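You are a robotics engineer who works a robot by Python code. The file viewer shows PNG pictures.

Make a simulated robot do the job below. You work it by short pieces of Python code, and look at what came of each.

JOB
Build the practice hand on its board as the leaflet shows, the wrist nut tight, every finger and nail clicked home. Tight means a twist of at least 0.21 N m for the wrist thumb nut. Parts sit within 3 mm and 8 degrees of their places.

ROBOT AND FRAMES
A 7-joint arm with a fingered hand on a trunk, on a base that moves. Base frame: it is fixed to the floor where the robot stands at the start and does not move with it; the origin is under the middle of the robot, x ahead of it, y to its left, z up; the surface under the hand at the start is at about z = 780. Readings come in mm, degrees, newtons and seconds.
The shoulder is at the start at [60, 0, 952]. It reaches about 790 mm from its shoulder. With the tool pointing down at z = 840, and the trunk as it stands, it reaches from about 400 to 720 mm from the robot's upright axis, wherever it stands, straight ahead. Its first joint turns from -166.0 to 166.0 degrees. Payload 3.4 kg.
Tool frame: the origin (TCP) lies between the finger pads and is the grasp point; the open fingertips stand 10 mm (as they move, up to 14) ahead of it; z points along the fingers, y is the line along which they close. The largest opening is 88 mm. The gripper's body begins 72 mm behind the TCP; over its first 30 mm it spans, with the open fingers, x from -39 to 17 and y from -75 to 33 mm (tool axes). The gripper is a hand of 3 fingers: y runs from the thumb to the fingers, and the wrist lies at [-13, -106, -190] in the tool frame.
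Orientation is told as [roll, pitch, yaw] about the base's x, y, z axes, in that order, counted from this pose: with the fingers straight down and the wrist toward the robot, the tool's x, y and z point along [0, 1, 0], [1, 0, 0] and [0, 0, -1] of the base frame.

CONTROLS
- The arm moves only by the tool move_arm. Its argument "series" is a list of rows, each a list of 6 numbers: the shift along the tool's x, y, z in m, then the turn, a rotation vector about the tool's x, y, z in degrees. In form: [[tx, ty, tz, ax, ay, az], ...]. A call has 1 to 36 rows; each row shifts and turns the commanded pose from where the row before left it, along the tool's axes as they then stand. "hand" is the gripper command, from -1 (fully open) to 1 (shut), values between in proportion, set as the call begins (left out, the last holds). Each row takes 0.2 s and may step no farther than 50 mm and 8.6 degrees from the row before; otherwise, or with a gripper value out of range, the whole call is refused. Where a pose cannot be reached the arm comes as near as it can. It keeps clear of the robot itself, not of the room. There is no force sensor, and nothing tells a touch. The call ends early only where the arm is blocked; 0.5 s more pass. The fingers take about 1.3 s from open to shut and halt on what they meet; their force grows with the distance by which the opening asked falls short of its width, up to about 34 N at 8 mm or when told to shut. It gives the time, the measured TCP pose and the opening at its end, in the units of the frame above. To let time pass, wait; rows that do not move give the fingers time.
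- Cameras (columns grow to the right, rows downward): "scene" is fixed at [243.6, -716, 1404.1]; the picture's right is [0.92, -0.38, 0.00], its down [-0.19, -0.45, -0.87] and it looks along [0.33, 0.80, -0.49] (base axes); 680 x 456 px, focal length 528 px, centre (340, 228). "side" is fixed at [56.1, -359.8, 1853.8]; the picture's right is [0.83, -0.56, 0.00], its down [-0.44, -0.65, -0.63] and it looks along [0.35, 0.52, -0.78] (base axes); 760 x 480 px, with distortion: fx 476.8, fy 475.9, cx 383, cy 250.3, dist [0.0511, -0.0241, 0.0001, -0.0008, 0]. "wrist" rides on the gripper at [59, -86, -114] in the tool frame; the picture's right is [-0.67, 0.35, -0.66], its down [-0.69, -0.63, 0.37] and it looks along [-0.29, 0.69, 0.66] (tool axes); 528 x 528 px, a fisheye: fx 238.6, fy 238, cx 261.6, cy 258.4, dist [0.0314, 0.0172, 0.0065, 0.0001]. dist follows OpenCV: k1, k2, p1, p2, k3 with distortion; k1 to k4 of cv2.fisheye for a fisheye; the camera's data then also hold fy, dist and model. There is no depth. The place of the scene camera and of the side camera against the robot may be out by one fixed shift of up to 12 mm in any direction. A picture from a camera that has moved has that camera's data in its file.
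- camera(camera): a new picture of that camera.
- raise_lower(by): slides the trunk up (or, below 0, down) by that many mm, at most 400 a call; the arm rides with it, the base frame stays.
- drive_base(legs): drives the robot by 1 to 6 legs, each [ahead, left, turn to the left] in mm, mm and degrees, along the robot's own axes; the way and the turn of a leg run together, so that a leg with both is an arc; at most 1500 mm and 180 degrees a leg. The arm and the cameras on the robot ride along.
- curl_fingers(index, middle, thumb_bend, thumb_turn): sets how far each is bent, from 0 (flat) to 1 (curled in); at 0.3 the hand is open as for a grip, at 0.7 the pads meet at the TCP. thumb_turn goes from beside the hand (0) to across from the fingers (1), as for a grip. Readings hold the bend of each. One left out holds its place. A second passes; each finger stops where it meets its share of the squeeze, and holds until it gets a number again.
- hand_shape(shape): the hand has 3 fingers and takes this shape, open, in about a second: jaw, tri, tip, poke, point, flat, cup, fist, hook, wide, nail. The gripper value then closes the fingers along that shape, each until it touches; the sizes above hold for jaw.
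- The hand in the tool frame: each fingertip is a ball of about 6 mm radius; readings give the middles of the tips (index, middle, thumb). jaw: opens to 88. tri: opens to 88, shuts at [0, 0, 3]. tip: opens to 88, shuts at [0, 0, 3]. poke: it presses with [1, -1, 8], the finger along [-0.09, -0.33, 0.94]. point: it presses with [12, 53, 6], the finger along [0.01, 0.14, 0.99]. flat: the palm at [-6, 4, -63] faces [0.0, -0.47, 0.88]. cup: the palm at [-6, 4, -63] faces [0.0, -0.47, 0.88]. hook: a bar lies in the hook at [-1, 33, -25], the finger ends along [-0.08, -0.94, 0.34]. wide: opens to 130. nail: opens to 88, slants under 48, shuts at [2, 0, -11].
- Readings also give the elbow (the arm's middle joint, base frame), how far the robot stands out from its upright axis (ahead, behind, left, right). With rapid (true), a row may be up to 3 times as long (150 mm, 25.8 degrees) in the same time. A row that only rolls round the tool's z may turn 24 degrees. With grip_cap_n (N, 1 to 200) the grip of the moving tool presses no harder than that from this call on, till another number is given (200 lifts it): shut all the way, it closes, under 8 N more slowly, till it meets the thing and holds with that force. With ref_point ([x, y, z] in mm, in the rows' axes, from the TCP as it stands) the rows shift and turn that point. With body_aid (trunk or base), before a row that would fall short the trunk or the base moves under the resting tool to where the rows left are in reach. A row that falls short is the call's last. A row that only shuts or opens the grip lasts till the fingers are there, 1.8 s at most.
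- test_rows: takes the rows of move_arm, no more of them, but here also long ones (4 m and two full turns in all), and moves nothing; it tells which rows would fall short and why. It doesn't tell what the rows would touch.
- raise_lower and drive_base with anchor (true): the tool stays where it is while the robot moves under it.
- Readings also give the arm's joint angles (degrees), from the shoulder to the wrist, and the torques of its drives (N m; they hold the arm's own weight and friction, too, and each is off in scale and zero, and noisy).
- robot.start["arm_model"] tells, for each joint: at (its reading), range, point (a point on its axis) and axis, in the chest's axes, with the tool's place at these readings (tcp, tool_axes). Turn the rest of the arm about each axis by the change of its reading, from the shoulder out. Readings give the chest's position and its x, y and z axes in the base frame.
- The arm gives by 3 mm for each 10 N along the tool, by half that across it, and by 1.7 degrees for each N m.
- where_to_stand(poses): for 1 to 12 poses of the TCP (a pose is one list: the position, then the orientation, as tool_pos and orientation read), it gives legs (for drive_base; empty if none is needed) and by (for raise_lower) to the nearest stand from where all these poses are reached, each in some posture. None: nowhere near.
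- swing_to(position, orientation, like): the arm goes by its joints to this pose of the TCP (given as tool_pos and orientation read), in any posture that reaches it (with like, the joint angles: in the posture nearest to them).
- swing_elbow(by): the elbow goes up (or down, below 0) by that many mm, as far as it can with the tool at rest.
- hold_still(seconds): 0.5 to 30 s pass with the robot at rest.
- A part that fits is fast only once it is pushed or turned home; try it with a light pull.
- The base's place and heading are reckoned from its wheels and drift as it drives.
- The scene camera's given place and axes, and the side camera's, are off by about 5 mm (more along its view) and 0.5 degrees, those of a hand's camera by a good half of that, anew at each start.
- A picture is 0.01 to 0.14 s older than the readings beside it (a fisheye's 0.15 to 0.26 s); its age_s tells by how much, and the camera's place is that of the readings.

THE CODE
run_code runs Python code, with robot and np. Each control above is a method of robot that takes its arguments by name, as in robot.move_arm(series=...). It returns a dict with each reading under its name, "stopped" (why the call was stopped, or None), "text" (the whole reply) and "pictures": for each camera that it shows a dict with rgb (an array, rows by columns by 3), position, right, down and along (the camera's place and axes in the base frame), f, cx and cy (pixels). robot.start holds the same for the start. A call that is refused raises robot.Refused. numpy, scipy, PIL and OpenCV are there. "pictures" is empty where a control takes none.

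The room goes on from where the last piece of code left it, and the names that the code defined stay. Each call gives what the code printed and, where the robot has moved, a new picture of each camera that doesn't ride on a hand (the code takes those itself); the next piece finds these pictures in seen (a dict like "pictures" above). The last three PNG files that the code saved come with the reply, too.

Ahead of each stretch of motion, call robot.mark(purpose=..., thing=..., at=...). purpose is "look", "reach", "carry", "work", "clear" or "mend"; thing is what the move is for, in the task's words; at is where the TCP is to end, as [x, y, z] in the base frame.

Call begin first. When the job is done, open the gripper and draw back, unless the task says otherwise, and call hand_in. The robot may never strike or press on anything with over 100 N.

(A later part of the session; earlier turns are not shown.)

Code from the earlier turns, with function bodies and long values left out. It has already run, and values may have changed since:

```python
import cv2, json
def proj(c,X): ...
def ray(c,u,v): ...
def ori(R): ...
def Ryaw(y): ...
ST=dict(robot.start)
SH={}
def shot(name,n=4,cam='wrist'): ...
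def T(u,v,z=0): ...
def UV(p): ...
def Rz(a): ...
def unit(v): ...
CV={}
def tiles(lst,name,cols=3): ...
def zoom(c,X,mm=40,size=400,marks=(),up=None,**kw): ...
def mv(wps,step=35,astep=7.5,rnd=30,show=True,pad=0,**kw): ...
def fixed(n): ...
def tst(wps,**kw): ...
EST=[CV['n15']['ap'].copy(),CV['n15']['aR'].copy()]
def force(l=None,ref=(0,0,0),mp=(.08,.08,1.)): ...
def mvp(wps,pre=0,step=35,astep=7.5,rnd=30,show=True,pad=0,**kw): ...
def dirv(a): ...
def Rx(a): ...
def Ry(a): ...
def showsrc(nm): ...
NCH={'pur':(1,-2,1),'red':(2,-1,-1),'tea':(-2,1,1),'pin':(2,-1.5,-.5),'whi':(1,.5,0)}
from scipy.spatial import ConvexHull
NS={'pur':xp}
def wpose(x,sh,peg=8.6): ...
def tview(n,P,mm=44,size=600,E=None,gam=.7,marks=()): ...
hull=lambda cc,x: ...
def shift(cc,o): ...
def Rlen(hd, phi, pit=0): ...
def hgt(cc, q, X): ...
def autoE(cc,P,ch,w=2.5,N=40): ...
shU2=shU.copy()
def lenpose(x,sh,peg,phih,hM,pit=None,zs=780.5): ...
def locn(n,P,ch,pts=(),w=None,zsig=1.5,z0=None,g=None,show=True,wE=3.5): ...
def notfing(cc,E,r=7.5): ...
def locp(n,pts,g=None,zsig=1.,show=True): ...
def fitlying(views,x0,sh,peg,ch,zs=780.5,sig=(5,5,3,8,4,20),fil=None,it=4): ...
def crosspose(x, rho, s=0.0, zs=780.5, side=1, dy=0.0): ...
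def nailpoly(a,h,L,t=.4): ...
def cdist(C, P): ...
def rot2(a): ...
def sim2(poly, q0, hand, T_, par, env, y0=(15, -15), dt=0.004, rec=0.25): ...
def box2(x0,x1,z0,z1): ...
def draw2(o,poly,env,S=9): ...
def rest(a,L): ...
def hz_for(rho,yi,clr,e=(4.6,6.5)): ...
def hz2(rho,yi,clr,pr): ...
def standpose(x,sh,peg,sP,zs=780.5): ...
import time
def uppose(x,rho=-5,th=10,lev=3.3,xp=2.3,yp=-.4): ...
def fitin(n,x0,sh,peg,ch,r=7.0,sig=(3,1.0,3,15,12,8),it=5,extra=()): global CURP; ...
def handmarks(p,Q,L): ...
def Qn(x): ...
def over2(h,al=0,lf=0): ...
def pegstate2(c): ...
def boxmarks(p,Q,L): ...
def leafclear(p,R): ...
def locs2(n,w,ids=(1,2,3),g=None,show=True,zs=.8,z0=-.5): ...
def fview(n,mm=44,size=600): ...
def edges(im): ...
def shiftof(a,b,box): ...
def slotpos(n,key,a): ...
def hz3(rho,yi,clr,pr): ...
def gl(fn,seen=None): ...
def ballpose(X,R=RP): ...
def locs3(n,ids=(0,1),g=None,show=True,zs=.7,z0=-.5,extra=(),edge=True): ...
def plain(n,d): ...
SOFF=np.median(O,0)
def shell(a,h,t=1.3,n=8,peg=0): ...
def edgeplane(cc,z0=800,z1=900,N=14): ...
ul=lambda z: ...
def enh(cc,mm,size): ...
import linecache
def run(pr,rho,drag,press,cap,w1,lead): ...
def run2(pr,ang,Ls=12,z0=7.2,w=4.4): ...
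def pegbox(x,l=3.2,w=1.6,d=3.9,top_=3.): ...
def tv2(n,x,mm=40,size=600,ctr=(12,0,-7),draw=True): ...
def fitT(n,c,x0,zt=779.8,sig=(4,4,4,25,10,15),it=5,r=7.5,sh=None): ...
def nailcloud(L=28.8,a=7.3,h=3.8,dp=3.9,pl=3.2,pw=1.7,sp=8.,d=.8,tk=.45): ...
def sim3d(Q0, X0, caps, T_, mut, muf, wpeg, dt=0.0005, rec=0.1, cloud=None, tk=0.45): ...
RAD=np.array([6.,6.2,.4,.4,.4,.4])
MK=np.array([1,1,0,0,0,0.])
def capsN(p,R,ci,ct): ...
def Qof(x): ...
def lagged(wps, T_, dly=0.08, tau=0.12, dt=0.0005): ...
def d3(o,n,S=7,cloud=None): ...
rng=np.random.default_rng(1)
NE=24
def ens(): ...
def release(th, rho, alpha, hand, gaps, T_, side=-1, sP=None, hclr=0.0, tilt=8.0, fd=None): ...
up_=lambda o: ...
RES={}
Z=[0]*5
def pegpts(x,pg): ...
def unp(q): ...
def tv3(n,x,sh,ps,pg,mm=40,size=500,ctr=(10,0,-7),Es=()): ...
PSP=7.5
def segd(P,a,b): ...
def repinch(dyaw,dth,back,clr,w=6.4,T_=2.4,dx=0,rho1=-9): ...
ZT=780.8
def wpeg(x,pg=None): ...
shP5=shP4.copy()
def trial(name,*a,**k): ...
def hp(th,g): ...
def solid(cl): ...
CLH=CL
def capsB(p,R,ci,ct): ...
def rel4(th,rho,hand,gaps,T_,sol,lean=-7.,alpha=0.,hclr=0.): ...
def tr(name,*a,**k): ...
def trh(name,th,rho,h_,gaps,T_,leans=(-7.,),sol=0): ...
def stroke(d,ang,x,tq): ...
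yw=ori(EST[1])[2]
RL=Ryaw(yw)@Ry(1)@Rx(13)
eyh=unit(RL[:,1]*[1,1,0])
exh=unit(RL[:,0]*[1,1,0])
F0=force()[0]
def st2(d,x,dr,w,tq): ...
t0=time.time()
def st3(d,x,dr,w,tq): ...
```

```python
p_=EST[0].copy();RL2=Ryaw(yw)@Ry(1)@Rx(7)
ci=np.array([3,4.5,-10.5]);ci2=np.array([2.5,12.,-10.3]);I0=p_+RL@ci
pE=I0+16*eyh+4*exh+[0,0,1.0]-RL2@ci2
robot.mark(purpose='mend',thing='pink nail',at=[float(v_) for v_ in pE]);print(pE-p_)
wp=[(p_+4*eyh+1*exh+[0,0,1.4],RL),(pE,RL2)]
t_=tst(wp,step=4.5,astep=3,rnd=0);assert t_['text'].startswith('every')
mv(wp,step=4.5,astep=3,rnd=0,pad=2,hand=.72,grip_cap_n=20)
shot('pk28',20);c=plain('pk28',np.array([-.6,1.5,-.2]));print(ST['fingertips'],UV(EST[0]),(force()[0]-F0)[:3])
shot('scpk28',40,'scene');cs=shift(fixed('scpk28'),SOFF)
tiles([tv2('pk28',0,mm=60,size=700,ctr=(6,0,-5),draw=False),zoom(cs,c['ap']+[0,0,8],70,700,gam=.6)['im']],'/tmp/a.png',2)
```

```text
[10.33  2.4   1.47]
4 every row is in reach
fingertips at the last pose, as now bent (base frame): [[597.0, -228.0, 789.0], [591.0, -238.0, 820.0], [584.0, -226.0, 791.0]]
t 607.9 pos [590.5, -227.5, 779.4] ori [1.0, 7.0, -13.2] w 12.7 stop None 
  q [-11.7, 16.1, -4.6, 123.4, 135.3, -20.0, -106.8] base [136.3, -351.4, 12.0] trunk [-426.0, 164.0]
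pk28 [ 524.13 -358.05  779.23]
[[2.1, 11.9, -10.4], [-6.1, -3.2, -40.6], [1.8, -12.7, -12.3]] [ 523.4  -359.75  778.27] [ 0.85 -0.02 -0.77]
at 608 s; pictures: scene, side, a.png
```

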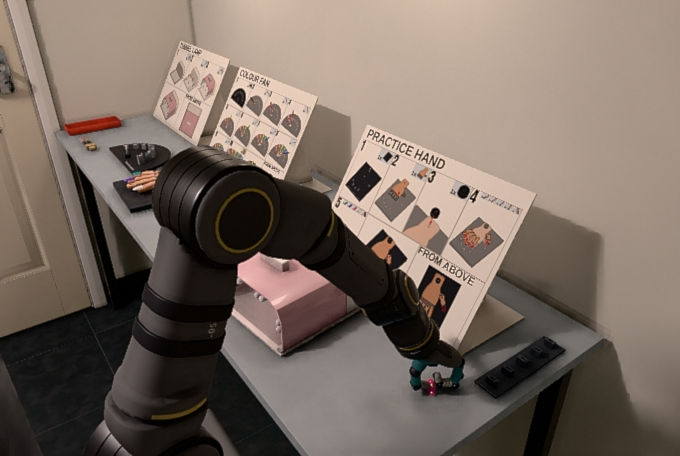

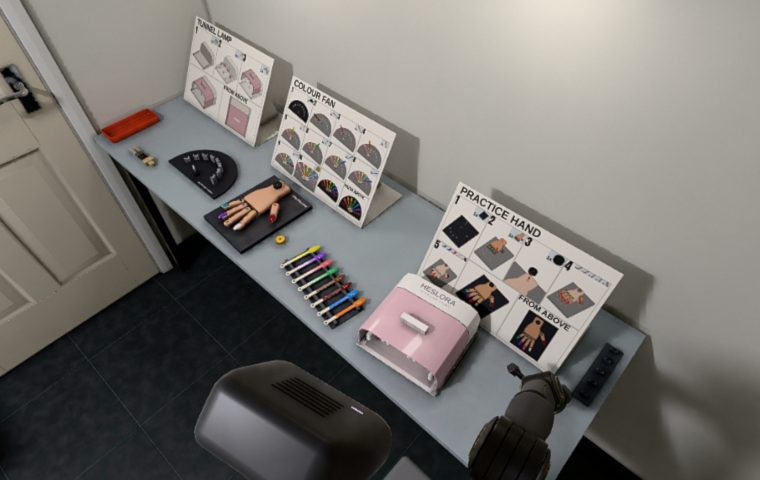

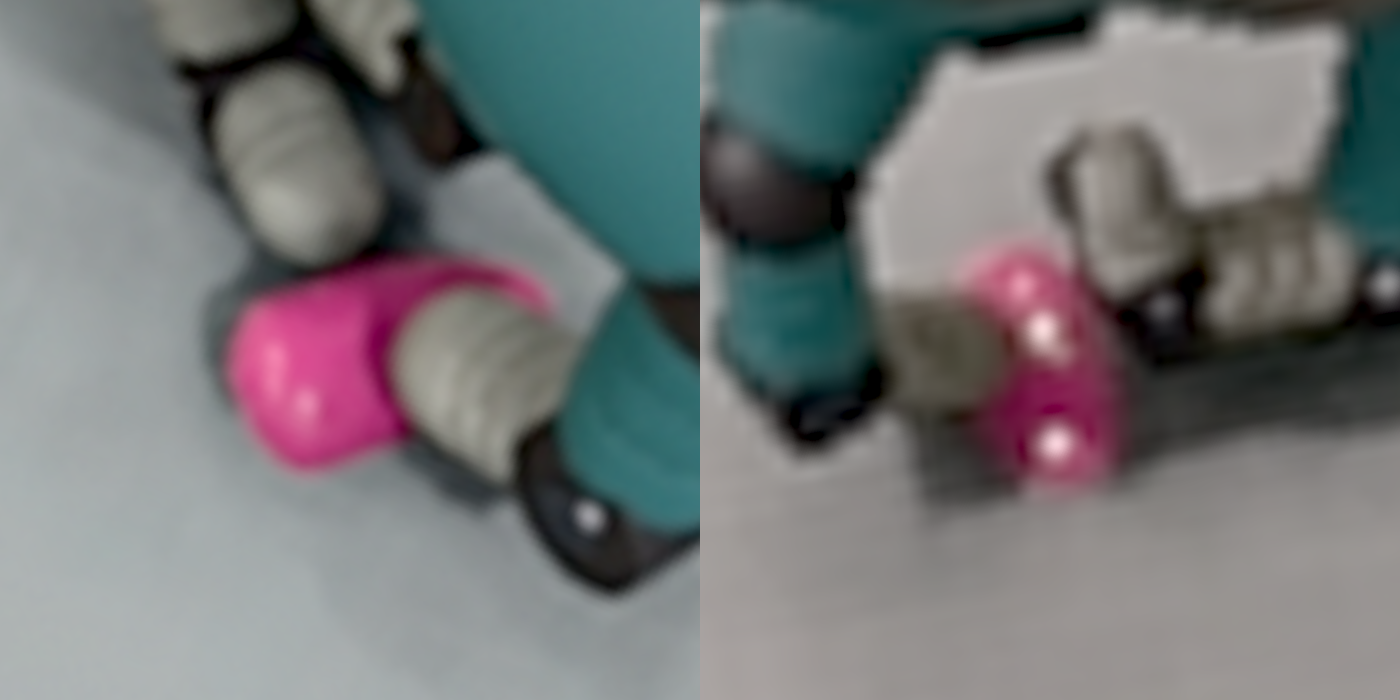

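```python
shot('pk28',40);shot('scpk28',80,'scene');c=plain('pk28',np.array([-.6,1.5,-.2]));cs=shift(fixed('scpk28'),SOFF);CURP=(c['ap'],c['aR'])
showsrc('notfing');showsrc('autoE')
r0_=UV(c['ap']+c['aR']@np.array([11,-3,-5.]));R_=[]
for ro in(0,30,50):
    x,vs=fitlying([(c,.35,0.),(cs,.7,2.)],np.r_[r0_[:2],785,ro,0,yw+270-283+8],shP5,PSP,NCH['pin'],zs=ZT,sig=(5,5,3,20,8,20),fil=lambda c_,E:notfing(c_,E,7.2),it=6);R_.append((x,vs));print('  peg low',wpeg(x)[:,2].min(),'shell low',wpose(x,shP5,PSP)[:,2].min())
def dr(cc,x,E=None,mm=44,size=560,sh=None):
    v=zoom(cc,T(*x[:3])+6*dirv(283+x[5]),mm,size,gam=.7,sharp=.7)
    for P,col in((wpose(x,shP5 if sh is None else sh,PSP),(255,255,0)),(wpeg(x),(0,255,0))):
        uv=proj(v,P);cv2.polylines(v['im'],[np.round(uv[ConvexHull(uv).vertices]*16).astype(np.int32)],True,col,1,cv2.LINE_AA,4)
    for e in([] if E is None else E):
        o,d=ray(cc,*e);q=proj(v,o+100*d);cv2.circle(v['im'],(int(round(q[0])),int(round(q[1]))),2,(0,255,255),-1)
    return v['im']
tiles([dr(k_,x,vs[i][1]) for i,k_ in enumerate((c,cs)) for x,vs in R_],'/tmp/a.png',3)
```

```text
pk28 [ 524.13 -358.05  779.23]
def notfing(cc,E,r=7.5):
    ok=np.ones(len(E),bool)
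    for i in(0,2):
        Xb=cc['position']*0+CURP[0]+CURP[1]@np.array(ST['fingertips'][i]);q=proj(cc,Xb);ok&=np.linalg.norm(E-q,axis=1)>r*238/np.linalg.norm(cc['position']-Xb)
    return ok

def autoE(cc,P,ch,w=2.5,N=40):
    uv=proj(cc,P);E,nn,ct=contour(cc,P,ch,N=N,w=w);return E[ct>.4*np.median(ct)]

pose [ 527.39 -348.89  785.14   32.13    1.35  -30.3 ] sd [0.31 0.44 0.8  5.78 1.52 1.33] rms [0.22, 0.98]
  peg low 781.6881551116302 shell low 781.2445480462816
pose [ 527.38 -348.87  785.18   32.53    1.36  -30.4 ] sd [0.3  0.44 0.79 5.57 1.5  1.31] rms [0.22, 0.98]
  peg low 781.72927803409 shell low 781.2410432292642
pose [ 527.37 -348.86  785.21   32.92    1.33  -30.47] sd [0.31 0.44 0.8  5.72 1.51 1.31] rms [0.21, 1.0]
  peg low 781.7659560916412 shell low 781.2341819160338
at 608 s; pictures: a.png
```

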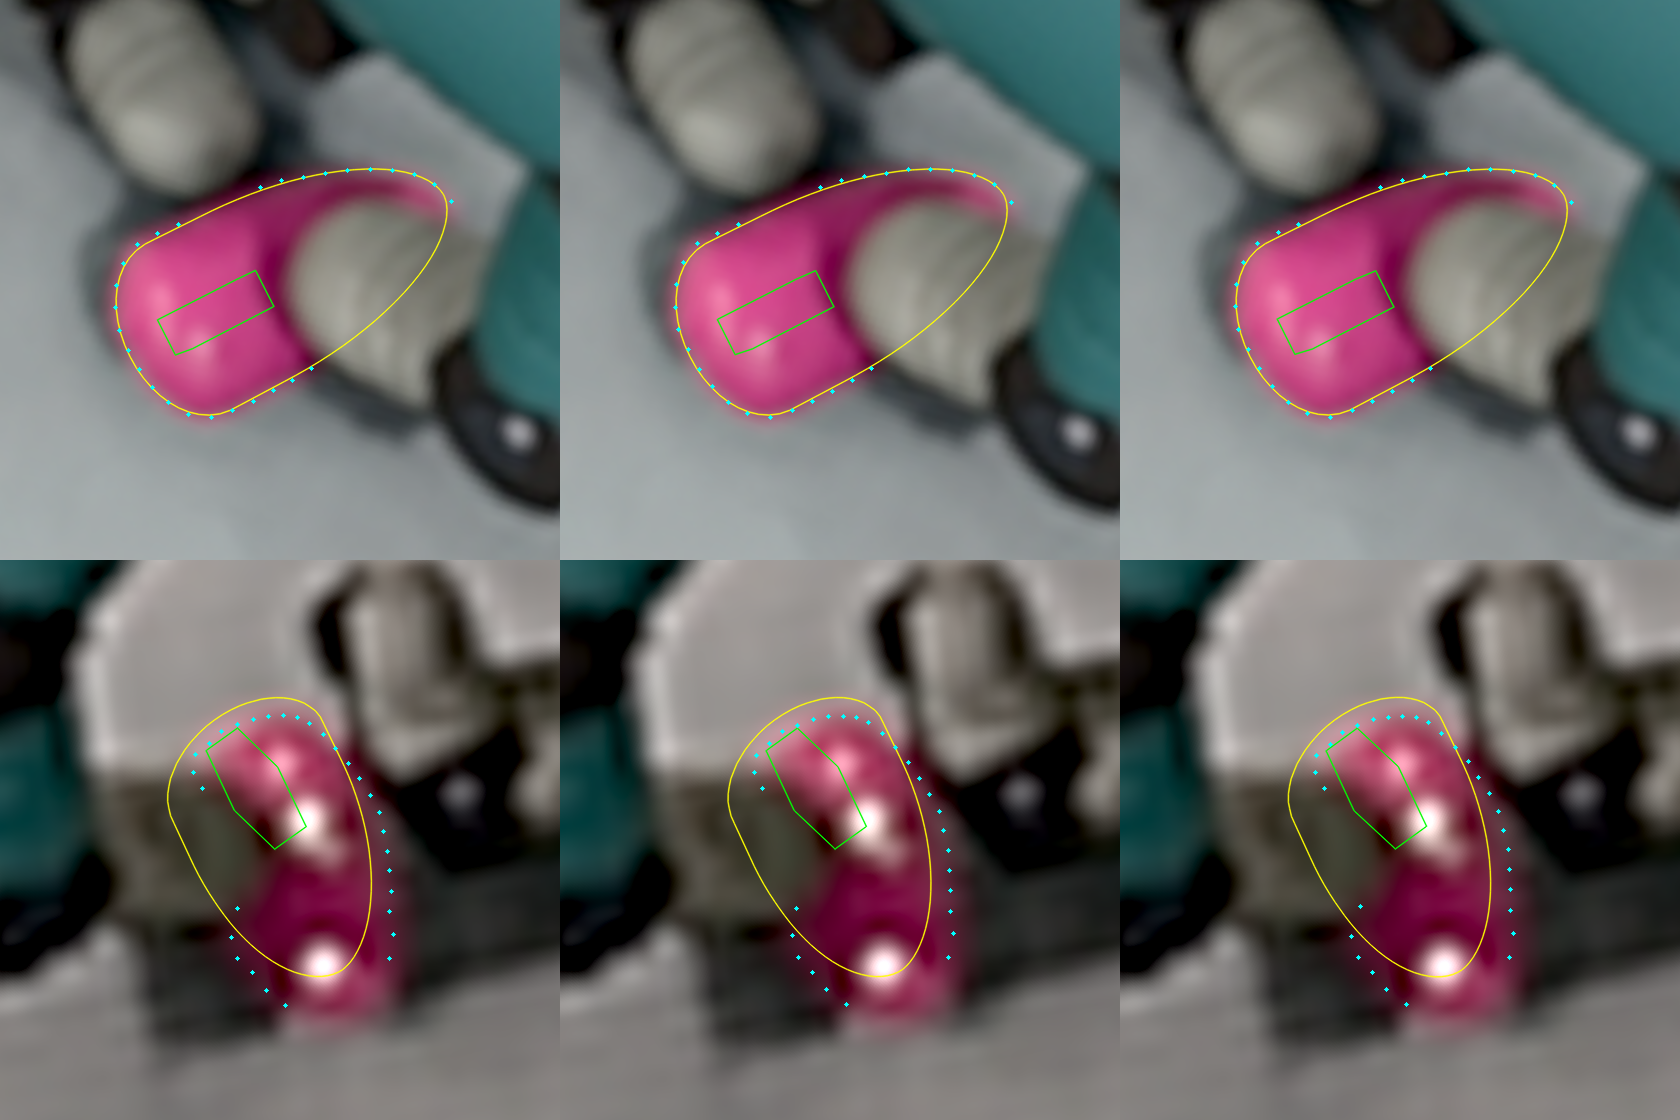

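```python
x28=R_[1][0].copy()
EN=dict(mut=np.tile([.25,.35,.5,.75],6),muf=np.repeat([.5,.9,1.3],8),wpeg=rng.uniform(.05,.2,NE))
def rollof(o): return np.round(np.degrees(np.arctan2(o[2][:,2,1],o[2][:,2,2]))).astype(int)
def lying():
    Q=Rz(-90)@Rx(30);z=-(CLH[0]@Q.T)[:,2].min()+.45;far=np.array([[0,0,50.]]*2)
    o=sim3d(np.tile(Q,(NE,1,1)),np.tile([0,0,z],(NE,1)),lambda t:(np.tile(far,(NE,1,1)),np.tile(far+[1,0,0],(NE,1,1)),RAD[:2],MK[:2]),.4,cloud=CLH,**EN);return o[-1]
L0=lying();print(rollof(L0),np.round(np.degrees(np.arcsin(L0[2][:,2,0]))))
def standsim(sP,y0,dy,zend,mode,wedge=0):
    Q=Rz(-90)@Rx(29);z=-(CLH[0]@Q.T)[:,2].min()+.45;err=rng.normal(0,1,(NE,3))*[.8,1.,.6]
    way=[(0,[y0,-(sP-7.5),10.5]),(.3,[y0,-(sP-7.5),8.2]),(1.0,[y0+dy,-(sP-7.5),zend]),(1.2,[y0+dy,-(sP-7.5),zend]),(1.5,[y0+dy,-(sP-7.5),11])]
    def caps(t):
        b=np.array([np.interp(t,[w[0] for w in way],[w[1][i] for w in way]) for i in range(3)])+err
        if mode=='thumb': ct=b+[0,0,6.2];ci=ct+[24.6,0,0]
        else: ci=b+[6.2,0,6.2];ct=b+[-6.2,0,7.2]
        A=np.stack([ci,ct],1);B=np.stack([ci+[14.5,0,4],ct+[-17.3,0,2]],1)
        if mode=='thumb': return A,B,RAD[:2],MK[:2]
        W1=np.stack([ci+[-4.2,-4.5,-6.1],ct+[3.4,-4.5,-6.1]],1);return np.concatenate([A,W1],1),np.concatenate([B,W1+[0,9,0]],1),RAD[:4],MK[:4]
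    o=sim3d(np.tile(Q,(NE,1,1)),np.tile([0,0,z],(NE,1)),caps,1.81,cloud=CLH,**EN);r=rollof(o[-1]);print(mode,sP,y0,dy,zend,'upright',(abs(r)<8).sum(),'pressed',rollof(o[11]).tolist(),'left',r[abs(r)>=8].tolist());return o
t0=time.time()
for a_ in((21,1,3.3,4.3,'shut'),(21,-1,3.3,4.3,'shut'),(21,1,2,4.3,'thumb'),(21,0,2,4.3,'thumb'),(14,0,2,5.5,'thumb'),(14,1.5,1,5.5,'thumb'),(9,0,1.5,6.3,'thumb')): o=standsim(*a_)
print(time.time()-t0)
```

```text
[7 7 8 9 7 8 8 9 7 7 8 8 6 8 9 8 7 7 8 8 7 8 9 9] [-16. -16. -16. -15. -16. -15. -15. -15. -16. -16. -16. -15. -16. -15. -15. -15. -16. -16. -15. -15. -16. -15. -15. -15.]
shut 21 1 3.3 4.3 upright 24 pressed [-6, -9, -8, 0, -8, -5, -11, -7, -7, -10, -11, -5, -5, -10, 0, -14, -3, -8, -9, -4, -7, -6, -1, -8] left []
shut 21 -1 3.3 4.3 upright 23 pressed [-3, -2, -14, 0, -9, -9, -9, 0, -4, 4, -2, -8, -1, -8, -14, -11, -12, -7, -9, 0, -12, 5, -8, -1] left [26]
thumb 21 1 2 4.3 upright 24 pressed [-6, 0, 0, 0, 0, -2, -3, 0, 0, 0, -4, -1, -5, 0, -3, 0, -4, -5, 0, 0, -2, -1, -1, -6] left []
thumb 21 0 2 4.3 upright 24 pressed [-5, 0, -4, 0, -6, -3, -2, -4, -5, -1, -2, -2, 0, 0, -4, -1, 0, 0, 0, 0, 0, 0, -5, -2] left []
thumb 14 0 2 5.5 upright 24 pressed [-3, -3, -5, -6, -6, -3, -7, -5, -8, -6, -4, -17, -5, -7, -7, -7, -6, -7, -4, -6, -8, -7, -6, -8] left []
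thumb 14 1.5 1 5.5 upright 24 pressed [0, -2, 0, -5, 0, -8, -4, -3, -1, -5, -11, -4, -2, -3, -7, -4, -4, -4, -2, -6, -1, -5, 0, -5] left []
thumb 9 0 1.5 6.3 upright 24 pressed [-4, -14, -1, -3, 17, -2, -5, -12, -16, -6, 17, -11, -16, 17, -3, 0, 20, -3, -11, -14, 24, 9, -2, 6] left []
48.22748780250549
at 608 s; pictures: none, as the robot has not moved
```

```python
c=CV['pk28'];EST[0]=EST[0]+.6*(c['ap']-EST[0]);p_=EST[0].copy()
pS,RS_,Xt=standpose(x28,shP5,PSP,20.5);print(UV(Xt),UV(pS),ori(RS_),'top',wpose(x28,shP5,PSP)[:,2].max())
robot.mark(purpose='mend',thing='pink nail',at=[float(v_) for v_ in pS])
wp=[(p_+.8*eyh+[0,0,4],EST[1]),(p_+.8*eyh+[0,0,8],Ryaw(yw-2)@Rx(4)),(pS+[0,0,6],RS_)]
t_=tst(wp,step=3.5,astep=3,rnd=1);assert t_['text'].startswith('every')
mv(wp,step=3.5,astep=3,rnd=1,pad=2)
shot('pk29',30);c=plain('pk29',np.array([-.6,1.5,-.2]));CURP=(c['ap'],c['aR']);print(ST['fingertips'],UV(EST[0]))
shot('scpk29',60,'scene');cs=shift(fixed('scpk29'),SOFF)
x29,vs=fitlying([(c,.35,0.),(cs,.7,2.)],x28,shP5,PSP,NCH['pin'],zs=ZT,sig=(5,5,3,20,8,20),fil=lambda c_,E:notfing(c_,E,7.2),it=6)
tiles([dr(k_,x29,vs[i][1],mm=56,size=700) for i,k_ in enumerate((c,cs))],'/tmp/a.png',2)
```

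```text
[ 523.15 -361.47  789.87] [ 520.26 -365.8   785.17] [  0.    0.  -17.4] top 790.4397635348702
6 every row is in reach
fingertips at the last pose, as now bent (base frame): [[601.0, -239.0, 801.0], [584.0, -242.0, 831.0], [577.0, -231.0, 803.0]]
t 609.6 pos [589.8, -237.1, 791.1] ori [-0.2, -0.3, -18.6] w 12.7 stop None 
  q [-22.7, 13.3, -12.6, 127.7, 114.6, -23.4, -79.9] base [136.3, -351.4, 12.0] trunk [-426.0, 164.0]
pk29 [ 520.75 -366.92  790.68]
[[2.1, 11.9, -10.4], [-6.1, -3.2, -40.6], [1.8, -12.7, -12.3]] [ 520.26 -365.8   791.17]
pose [ 526.27 -350.15  786.06   35.24   -2.06  -31.58] sd [0.37 0.53 0.83 5.1  2.05 1.37] rms [0.14, 0.63]
at 610 s; pictures: scene, side, a.png
```

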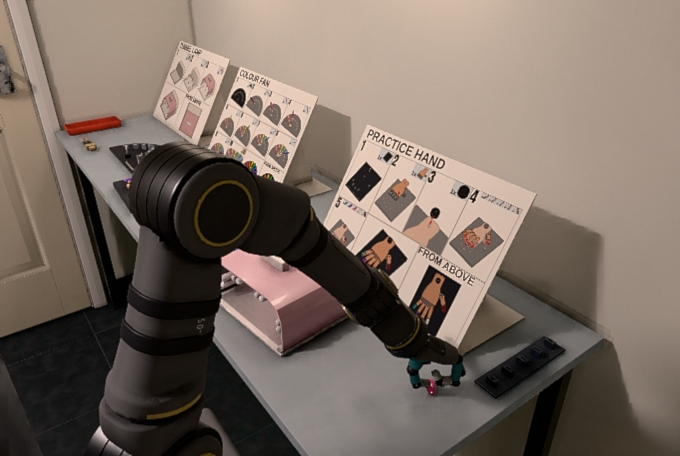

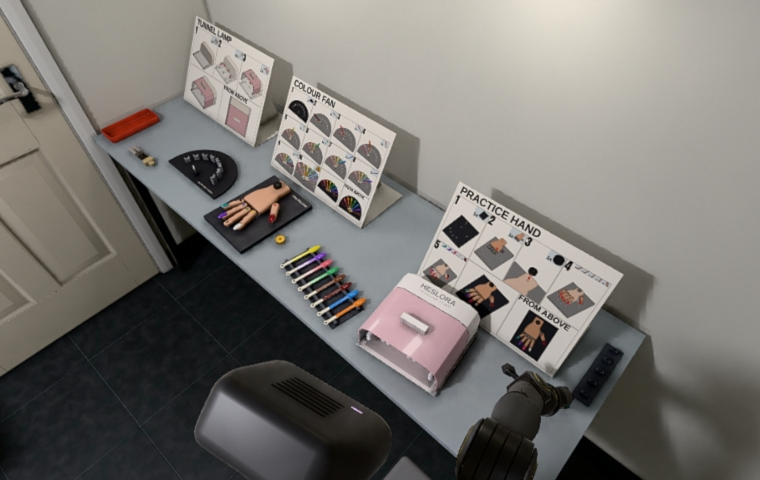

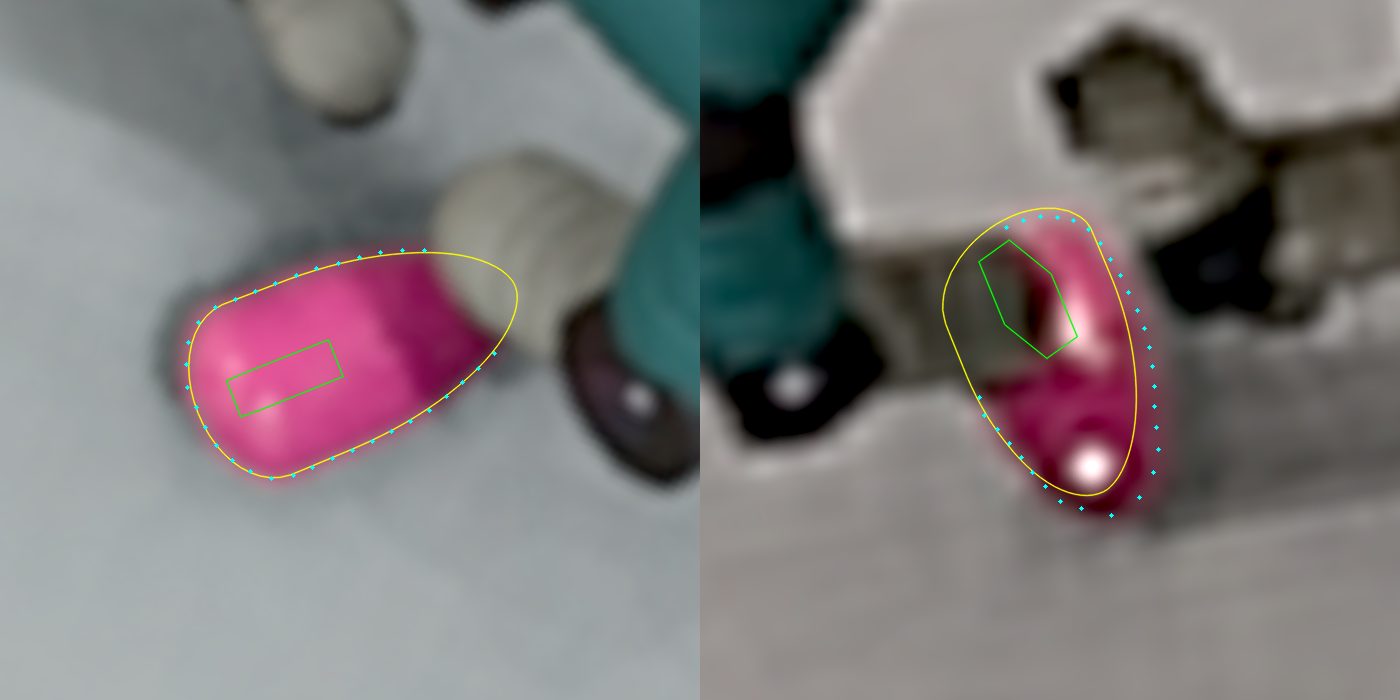

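```python
xm=x29.copy();ray_=unit(c['position']-T(*xm[:3]));xm[:3]=UV(T(*xm[:3])-ray_*(wpose(xm,shP5,PSP)[:,2].min()-ZT)/ray_[2]);xm[3]=31;print(xm)
EST[0]=EST[0]+.7*(c['ap']-EST[0])
pS,RS_,Xt=standpose(xm,shP5,PSP,20.5);ey=RS_[:,1];print(UV(Xt),UV(pS),'y of touch from the root',(Xt-T(*xm[:3]))@ey)
pS=pS-ey*max(0,(Xt-T(*xm[:3]))@ey-1.2);pE=np.r_[(pS+2.8*ey)[:2],781.0];print(UV(pS),UV(pE))
robot.mark(purpose='mend',thing='pink nail',at=[float(v_) for v_ in pE])
F0=force()[0]
mvp([(pS+[0,0,3],RS_),(pS+[0,0,.5],RS_),(pE+[0,0,.8],RS_),(pE,RS_)],pre=1,step=1.8,astep=5,rnd=0,pad=2,hand=1,grip_cap_n=20)
shot('pk30',20);c=plain('pk30',np.array([-.6,1.5,-.2]));CURP=(c['ap'],c['aR']);print(ST['fingertips'],(force()[0]-F0)[:3])
shot('scpk30',40,'scene');cs=shift(fixed('scpk30'),SOFF)
x0=xm.copy();x0[:3]=UV(T(*xm[:3])+2.2*ey);x0[2]=784.5;x0[3]=0;x0[4]=-10
x30,vs=fitlying([(c,.35,0.)],x0,shP5,PSP,NCH['pin'],zs=ZT,sig=(5,5,1,15,6,20),fil=lambda c_,E:notfing(c_,E,8),it=6)
tiles([dr(c,x30,vs[0][1],mm=56,size=700),dr(cs,x30,mm=56,size=700)],'/tmp/a.png',2)
```

```text
[ 526.67 -350.76  785.12   31.     -2.06  -31.58]
[ 522.28 -363.32  788.99] [ 519.31 -367.59  784.29] y of touch from the root 2.8456513499741636
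[ 517.9  -366.73  784.29] [ 520.29 -368.2   781.  ]
t 612.3 pos [589.3, -238.3, 780.9] ori [-0.1, -0.4, -19.5] w 0.0 stop None 
  q [-23.4, 14.9, -13.5, 128.1, 111.3, -22.7, -75.3] base [136.3, -351.4, 12.0] trunk [-426.0, 164.0]
pk30 [ 520.23 -368.49  780.91]
[[3.0, 1.6, -11.0], [-7.1, -1.4, -49.0], [2.0, -5.2, -12.0]] [ 0.33  0.06 -0.73]
pose [ 527.5  -350.57  785.11   17.13  -10.07  -34.32] sd [0.29 0.49 0.64 1.41 2.03 1.65] rms [0.16]
at 612 s; pictures: scene, side, a.png
```

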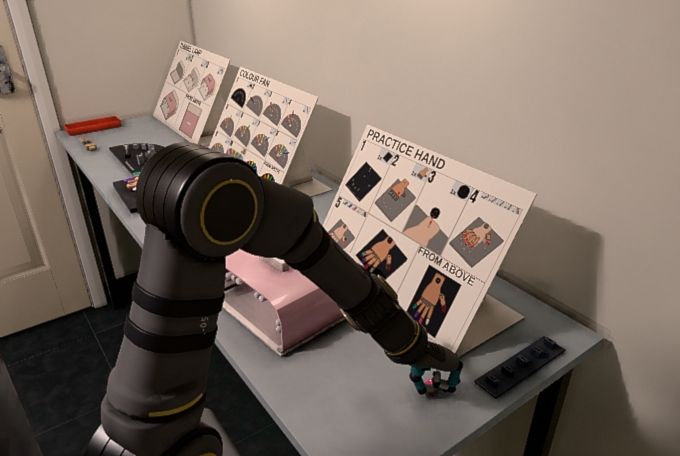

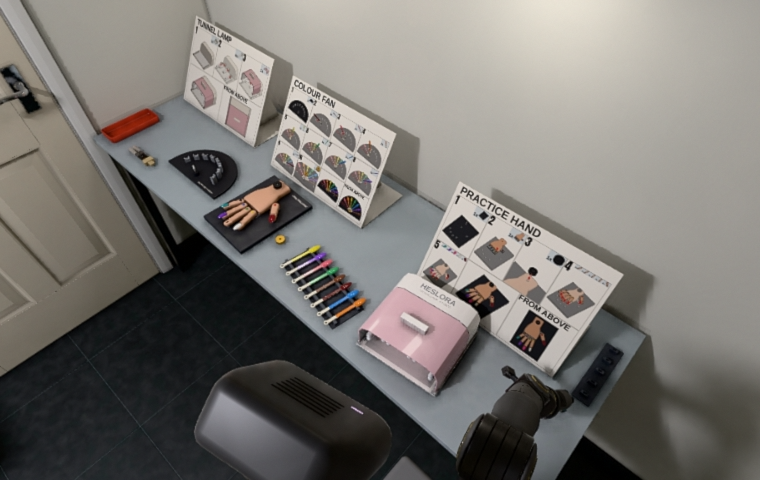

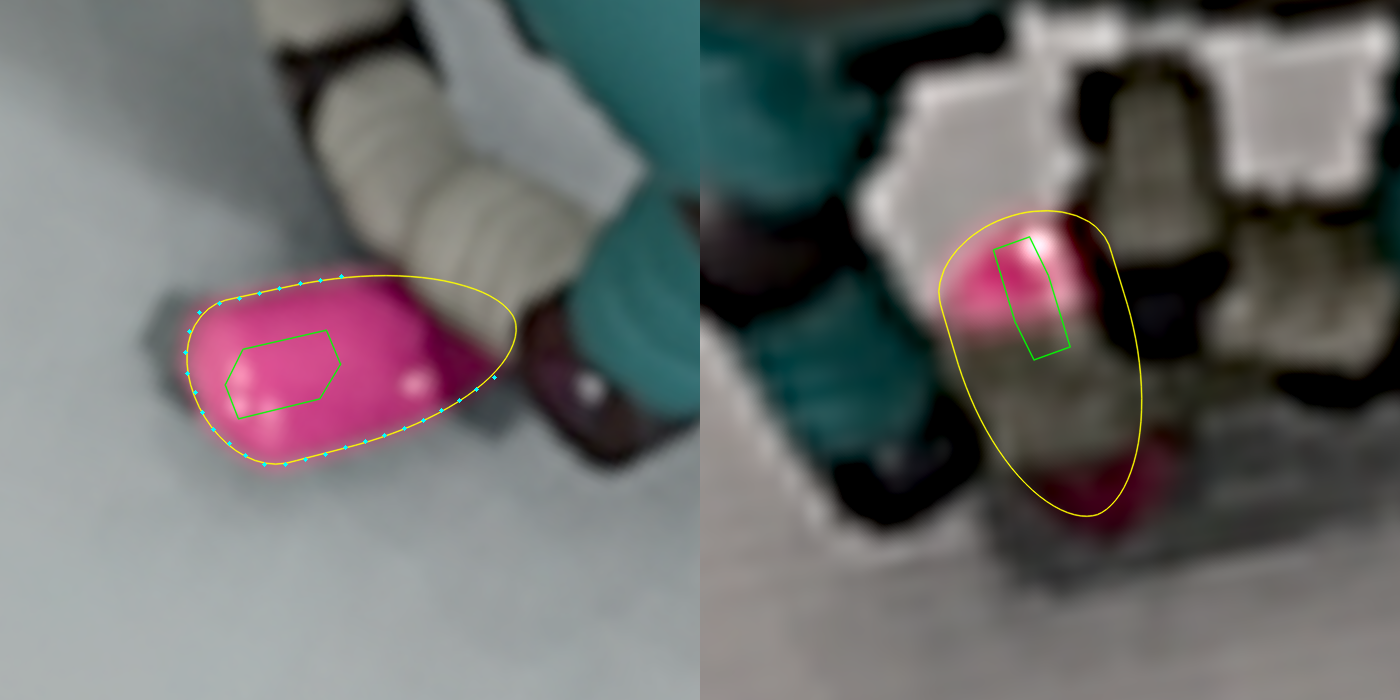

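```python
p_=EST[0].copy()
mv([(p_+2.0*ey+[0,0,-1.0],RS_)],step=1.2,rnd=0,pad=2)
shot('pk31',20);c=plain('pk31',np.array([-.6,1.5,-.2]));CURP=(c['ap'],c['aR']);print(ST['fingertips'],(force()[0]-F0)[:3])
shot('scpk31',40,'scene');cs=shift(fixed('scpk31'),SOFF)
x0=x30.copy();x0[:3]=UV(T(*x30[:3])+1.*ey);x0[2]=784.7;x0[3]=3;x0[4]=-11
x31,vs=fitlying([(c,.35,0.)],x0,shP5,PSP,NCH['pin'],zs=ZT,sig=(5,5,1,15,6,20),fil=lambda c_,E:notfing(c_,E,8),it=6)
tiles([dr(c,x31,vs[0][1],mm=56,size=700),dr(cs,x31,mm=56,size=700)],'/tmp/a.png',2)
```

```text
t 613.4 pos [589.5, -240.8, 780.1] ori [-0.1, -0.4, -19.3] w 0.0 stop None 
  q [-23.1, 15.3, -13.5, 127.7, 111.5, -22.6, -75.7] base [136.3, -351.4, 12.0] trunk [-426.0, 164.0]
pk31 [ 520.1  -370.29  780.18]
[[3.0, 1.6, -11.0], [-7.1, -1.4, -49.0], [2.0, -5.2, -12.0]] [0.29 0.07 0.02]
pose [ 527.27 -352.23  784.87   -2.25  -10.91  -38.25] sd [0.31 0.47 0.62 0.94 1.62 1.78] rms [0.17]
at 613 s; pictures: scene, side, a.png
```

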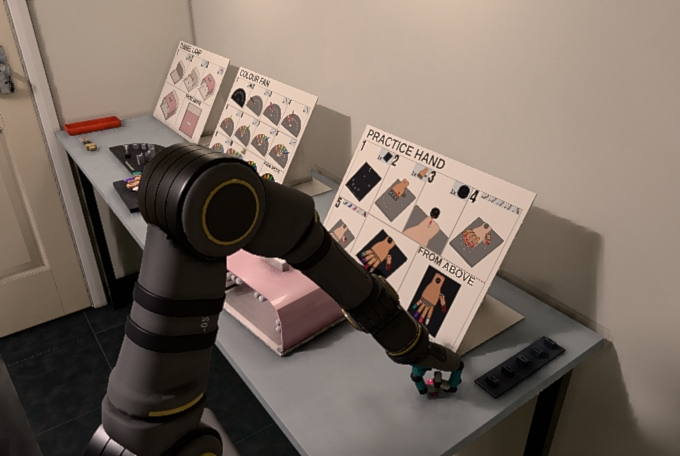

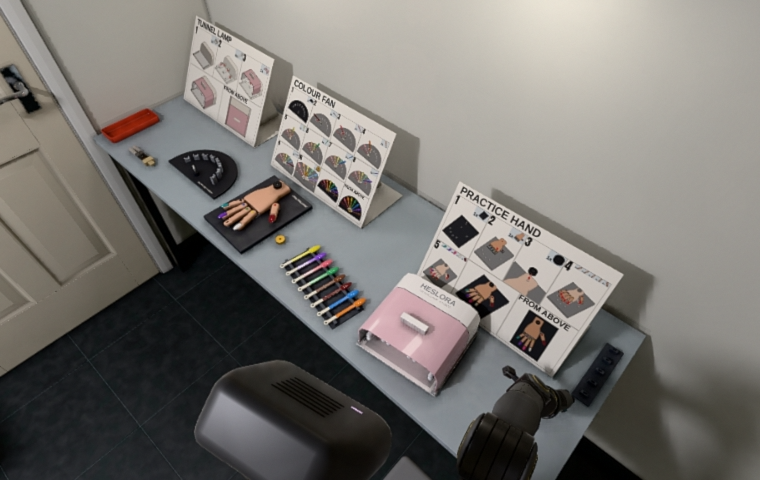

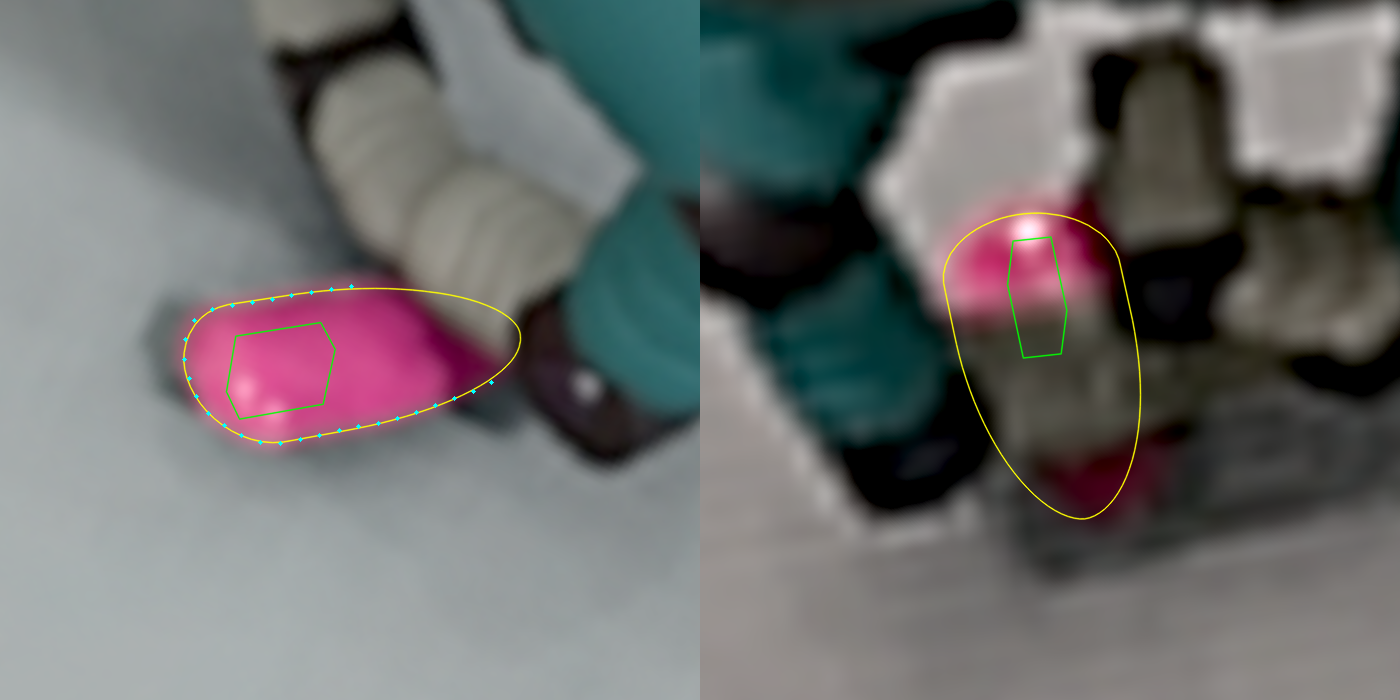

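```python
ks=sorted([k for k in linecache.cache if k.startswith('code') and k[4:].isdigit()],key=lambda s:int(s[4:]))
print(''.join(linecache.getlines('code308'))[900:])
ims=[]
for n,sh,pg,ch,x0 in(('j11',shU2,8.,'pur',[2.8,-2,-5.8,0,2,0]),('j12',shU2,8.,'pur',[2.8,-2,-5.8,0,2,0]),('h3',NS['tea'][4:],8.,'tea',[4,-1,-6,0,0,0]),('h4',NS['tea'][4:],8.,'tea',[4,-1,-6,0,0,0]),('e3',NS['red'][4:],8.,'red',[4,-1,-6,0,0,0]),('e4',NS['red'][4:],8.,'red',[4,-1,-6,0,0,0]),('i2',shP5,7.5,'pin',[4,0,-8,0,0,0]),('i3',shP5,7.5,'pin',[4,-1,-7,0,0,0])):
    try:
        x,P,E=fitin(n,x0,sh,pg,NCH[ch]);print('    tips',SH[n]['tips'][[0,2]].tolist(),'half width',round(sh[1],2),'ori',ori(SH[n]['tR']));ims.append(tview(n,P,mm=46,size=480,E=E))
    except Exception as e: print(n,e)
tiles(ims,'/tmp/a.png',4)
```

```text
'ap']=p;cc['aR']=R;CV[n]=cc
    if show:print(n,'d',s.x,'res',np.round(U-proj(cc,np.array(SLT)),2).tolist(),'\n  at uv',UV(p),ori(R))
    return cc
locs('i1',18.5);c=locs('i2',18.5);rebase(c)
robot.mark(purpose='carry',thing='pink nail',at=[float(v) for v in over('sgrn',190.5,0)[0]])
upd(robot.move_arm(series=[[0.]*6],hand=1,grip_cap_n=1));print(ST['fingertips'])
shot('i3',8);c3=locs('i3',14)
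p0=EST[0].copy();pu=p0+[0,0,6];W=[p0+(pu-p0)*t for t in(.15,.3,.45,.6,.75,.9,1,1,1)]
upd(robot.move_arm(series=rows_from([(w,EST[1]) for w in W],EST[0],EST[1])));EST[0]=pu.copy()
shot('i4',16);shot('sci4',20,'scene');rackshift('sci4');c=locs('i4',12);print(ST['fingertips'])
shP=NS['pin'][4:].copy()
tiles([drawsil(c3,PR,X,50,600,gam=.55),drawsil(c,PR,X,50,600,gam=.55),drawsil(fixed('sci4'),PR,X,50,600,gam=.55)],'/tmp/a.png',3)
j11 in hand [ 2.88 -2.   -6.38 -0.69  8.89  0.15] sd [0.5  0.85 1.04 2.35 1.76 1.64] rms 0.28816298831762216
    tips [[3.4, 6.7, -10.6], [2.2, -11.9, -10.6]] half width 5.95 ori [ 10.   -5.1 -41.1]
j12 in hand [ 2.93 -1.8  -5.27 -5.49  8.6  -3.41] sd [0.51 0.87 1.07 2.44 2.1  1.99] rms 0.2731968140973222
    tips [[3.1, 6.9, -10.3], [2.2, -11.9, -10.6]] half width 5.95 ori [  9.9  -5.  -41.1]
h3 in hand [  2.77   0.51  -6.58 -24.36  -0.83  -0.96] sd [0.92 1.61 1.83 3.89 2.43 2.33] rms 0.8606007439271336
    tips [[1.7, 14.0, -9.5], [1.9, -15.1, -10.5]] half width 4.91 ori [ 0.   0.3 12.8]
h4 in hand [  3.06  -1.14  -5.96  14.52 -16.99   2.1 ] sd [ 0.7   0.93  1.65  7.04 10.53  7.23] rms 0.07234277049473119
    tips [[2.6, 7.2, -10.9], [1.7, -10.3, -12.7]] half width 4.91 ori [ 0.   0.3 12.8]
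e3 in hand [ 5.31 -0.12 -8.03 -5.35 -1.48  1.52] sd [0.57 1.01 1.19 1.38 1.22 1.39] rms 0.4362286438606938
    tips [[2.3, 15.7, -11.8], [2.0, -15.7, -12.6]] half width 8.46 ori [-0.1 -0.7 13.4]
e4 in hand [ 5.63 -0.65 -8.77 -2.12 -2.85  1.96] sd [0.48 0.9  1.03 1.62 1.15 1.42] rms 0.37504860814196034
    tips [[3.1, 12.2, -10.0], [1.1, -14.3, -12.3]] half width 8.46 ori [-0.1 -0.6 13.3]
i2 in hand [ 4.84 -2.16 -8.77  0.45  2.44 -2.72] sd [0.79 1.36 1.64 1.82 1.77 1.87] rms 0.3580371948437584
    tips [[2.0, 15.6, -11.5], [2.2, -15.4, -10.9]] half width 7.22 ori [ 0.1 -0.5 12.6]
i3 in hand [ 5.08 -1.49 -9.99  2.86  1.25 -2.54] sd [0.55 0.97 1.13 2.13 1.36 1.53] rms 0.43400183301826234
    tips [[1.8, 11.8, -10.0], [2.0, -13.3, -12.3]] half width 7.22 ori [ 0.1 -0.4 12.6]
at 613 s; pictures: a.png
```

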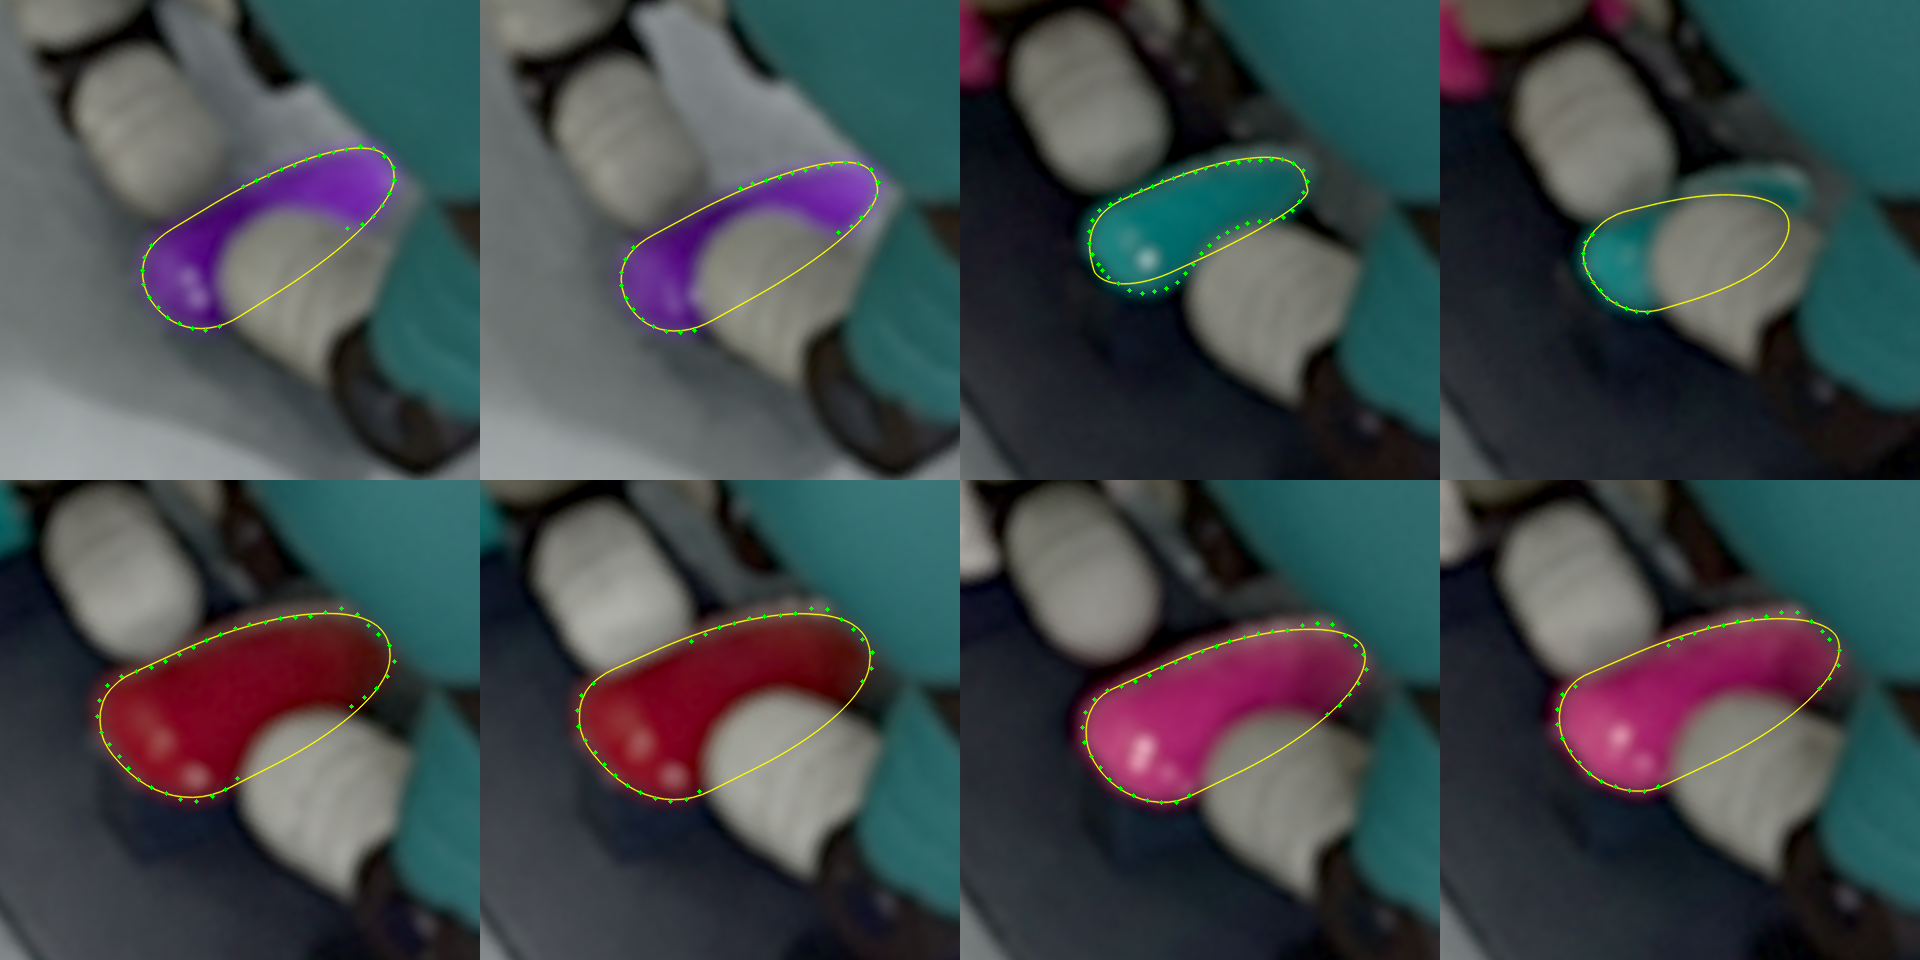

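```python
ZT=780.25;c=CV['pk31'];EST[0]=EST[0]+.4*(c['ap']-EST[0]);p_=EST[0].copy()
xs=x31.copy();ray_=unit(c['position']-T(*xs[:3]));xs[:3]=UV(T(*xs[:3])-ray_*(xs[2]-784.35)/ray_[2]);xs[3]=0;xs[4]=-11
pG,RG=uppose(xs,rho=-5,th=10,yp=-1.1);print(xs,UV(pG),ori(RG))
robot.mark(purpose='reach',thing='pink nail',at=[float(v_) for v_ in pG])
mv([(p_+[0,0,1.],RS_),(p_+[0,0,2.5],RS_),(p_+[0,0,7],RS_)],step=2.3,astep=5,rnd=0,pad=0)
shot('pk32',12);c=plain('pk32',np.array([-.6,1.5,-.2]));CURP=(c['ap'],c['aR'])
x32,vs=fitlying([(c,.35,0.)],xs,shP5,PSP,NCH['pin'],zs=ZT,sig=(5,5,1,15,6,20),fil=lambda c_,E:notfing(c_,E,8),it=6)
ims=[dr(c,x32,vs[0][1],mm=56,size=600)]
if abs(x32[3])<9:
    wp=[(pG+[0,0,12],RG),(pG+[0,0,8],RG)]
    t_=tst(wp+[(pG,RG)],step=5,astep=5,rnd=2);assert t_['text'].startswith('every')
    mv(wp,step=5,astep=5,rnd=2,pad=2,hand=.545,grip_cap_n=20);F0=force()[0]
    shot('pk33',30);c=plain('pk33',np.array([-.6,1.5,-.2]));CURP=(c['ap'],c['aR']);print(ST['fingertips'],UV(EST[0]))
    shot('scpk33',60,'scene');cs=shift(fixed('scpk33'),SOFF)
    x33,vs=fitlying([(c,.35,0.)],x32,shP5,PSP,NCH['pin'],zs=ZT,sig=(5,5,1,15,6,20),fil=lambda c_,E:notfing(c_,E,7.3),it=6)
    ims+=[dr(c,x33,vs[0][1],mm=56,size=600),dr(cs,x33,mm=56,size=600)]
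tiles(ims,'/tmp/a.png',3)
```

```text
[ 527.5  -352.59  784.35    0.    -11.    -38.25] [ 528.41 -354.69  776.98] [ 10.04  -4.92 -26.12]
t 615.0 pos [589.4, -238.4, 788.0] ori [-0.1, -0.4, -19.5] w 0.0 stop None 
  q [-22.6, 14.1, -12.8, 127.6, 113.6, -23.4, -78.3] base [136.3, -351.4, 12.0] trunk [-426.0, 164.0]
pk32 [ 520.58 -369.08  787.3 ]
pose [ 528.24 -352.    783.95   -0.36   -9.5   -38.61] sd [0.28 0.37 0.54 0.98 1.   1.07] rms [0.2]
7 every row is in reach
fingertips at the last pose, as now bent (base frame): [[596.0, -223.0, 788.0], [582.0, -234.0, 824.0], [589.0, -220.0, 789.0]]
t 616.8 pos [593.8, -223.2, 785.9] ori [10.1, -4.9, -27.3] w 19.5 stop None 
  q [-32.8, 15.1, -20.6, 131.5, 91.2, -22.0, -41.0] base [136.3, -351.4, 12.0] trunk [-426.0, 164.0]
pk33 [ 528.47 -354.36  785.46]
[[2.0, 16.0, -9.8], [-7.2, -3.8, -39.7], [2.1, -15.4, -10.9]] [ 528.41 -354.69  784.98]
pose [ 528.98 -352.79  783.49    1.96   -8.31  -40.3 ] sd [0.36 0.46 0.59 1.68 1.2  1.51] rms [0.17]
at 617 s; pictures: scene, side, a.png
```

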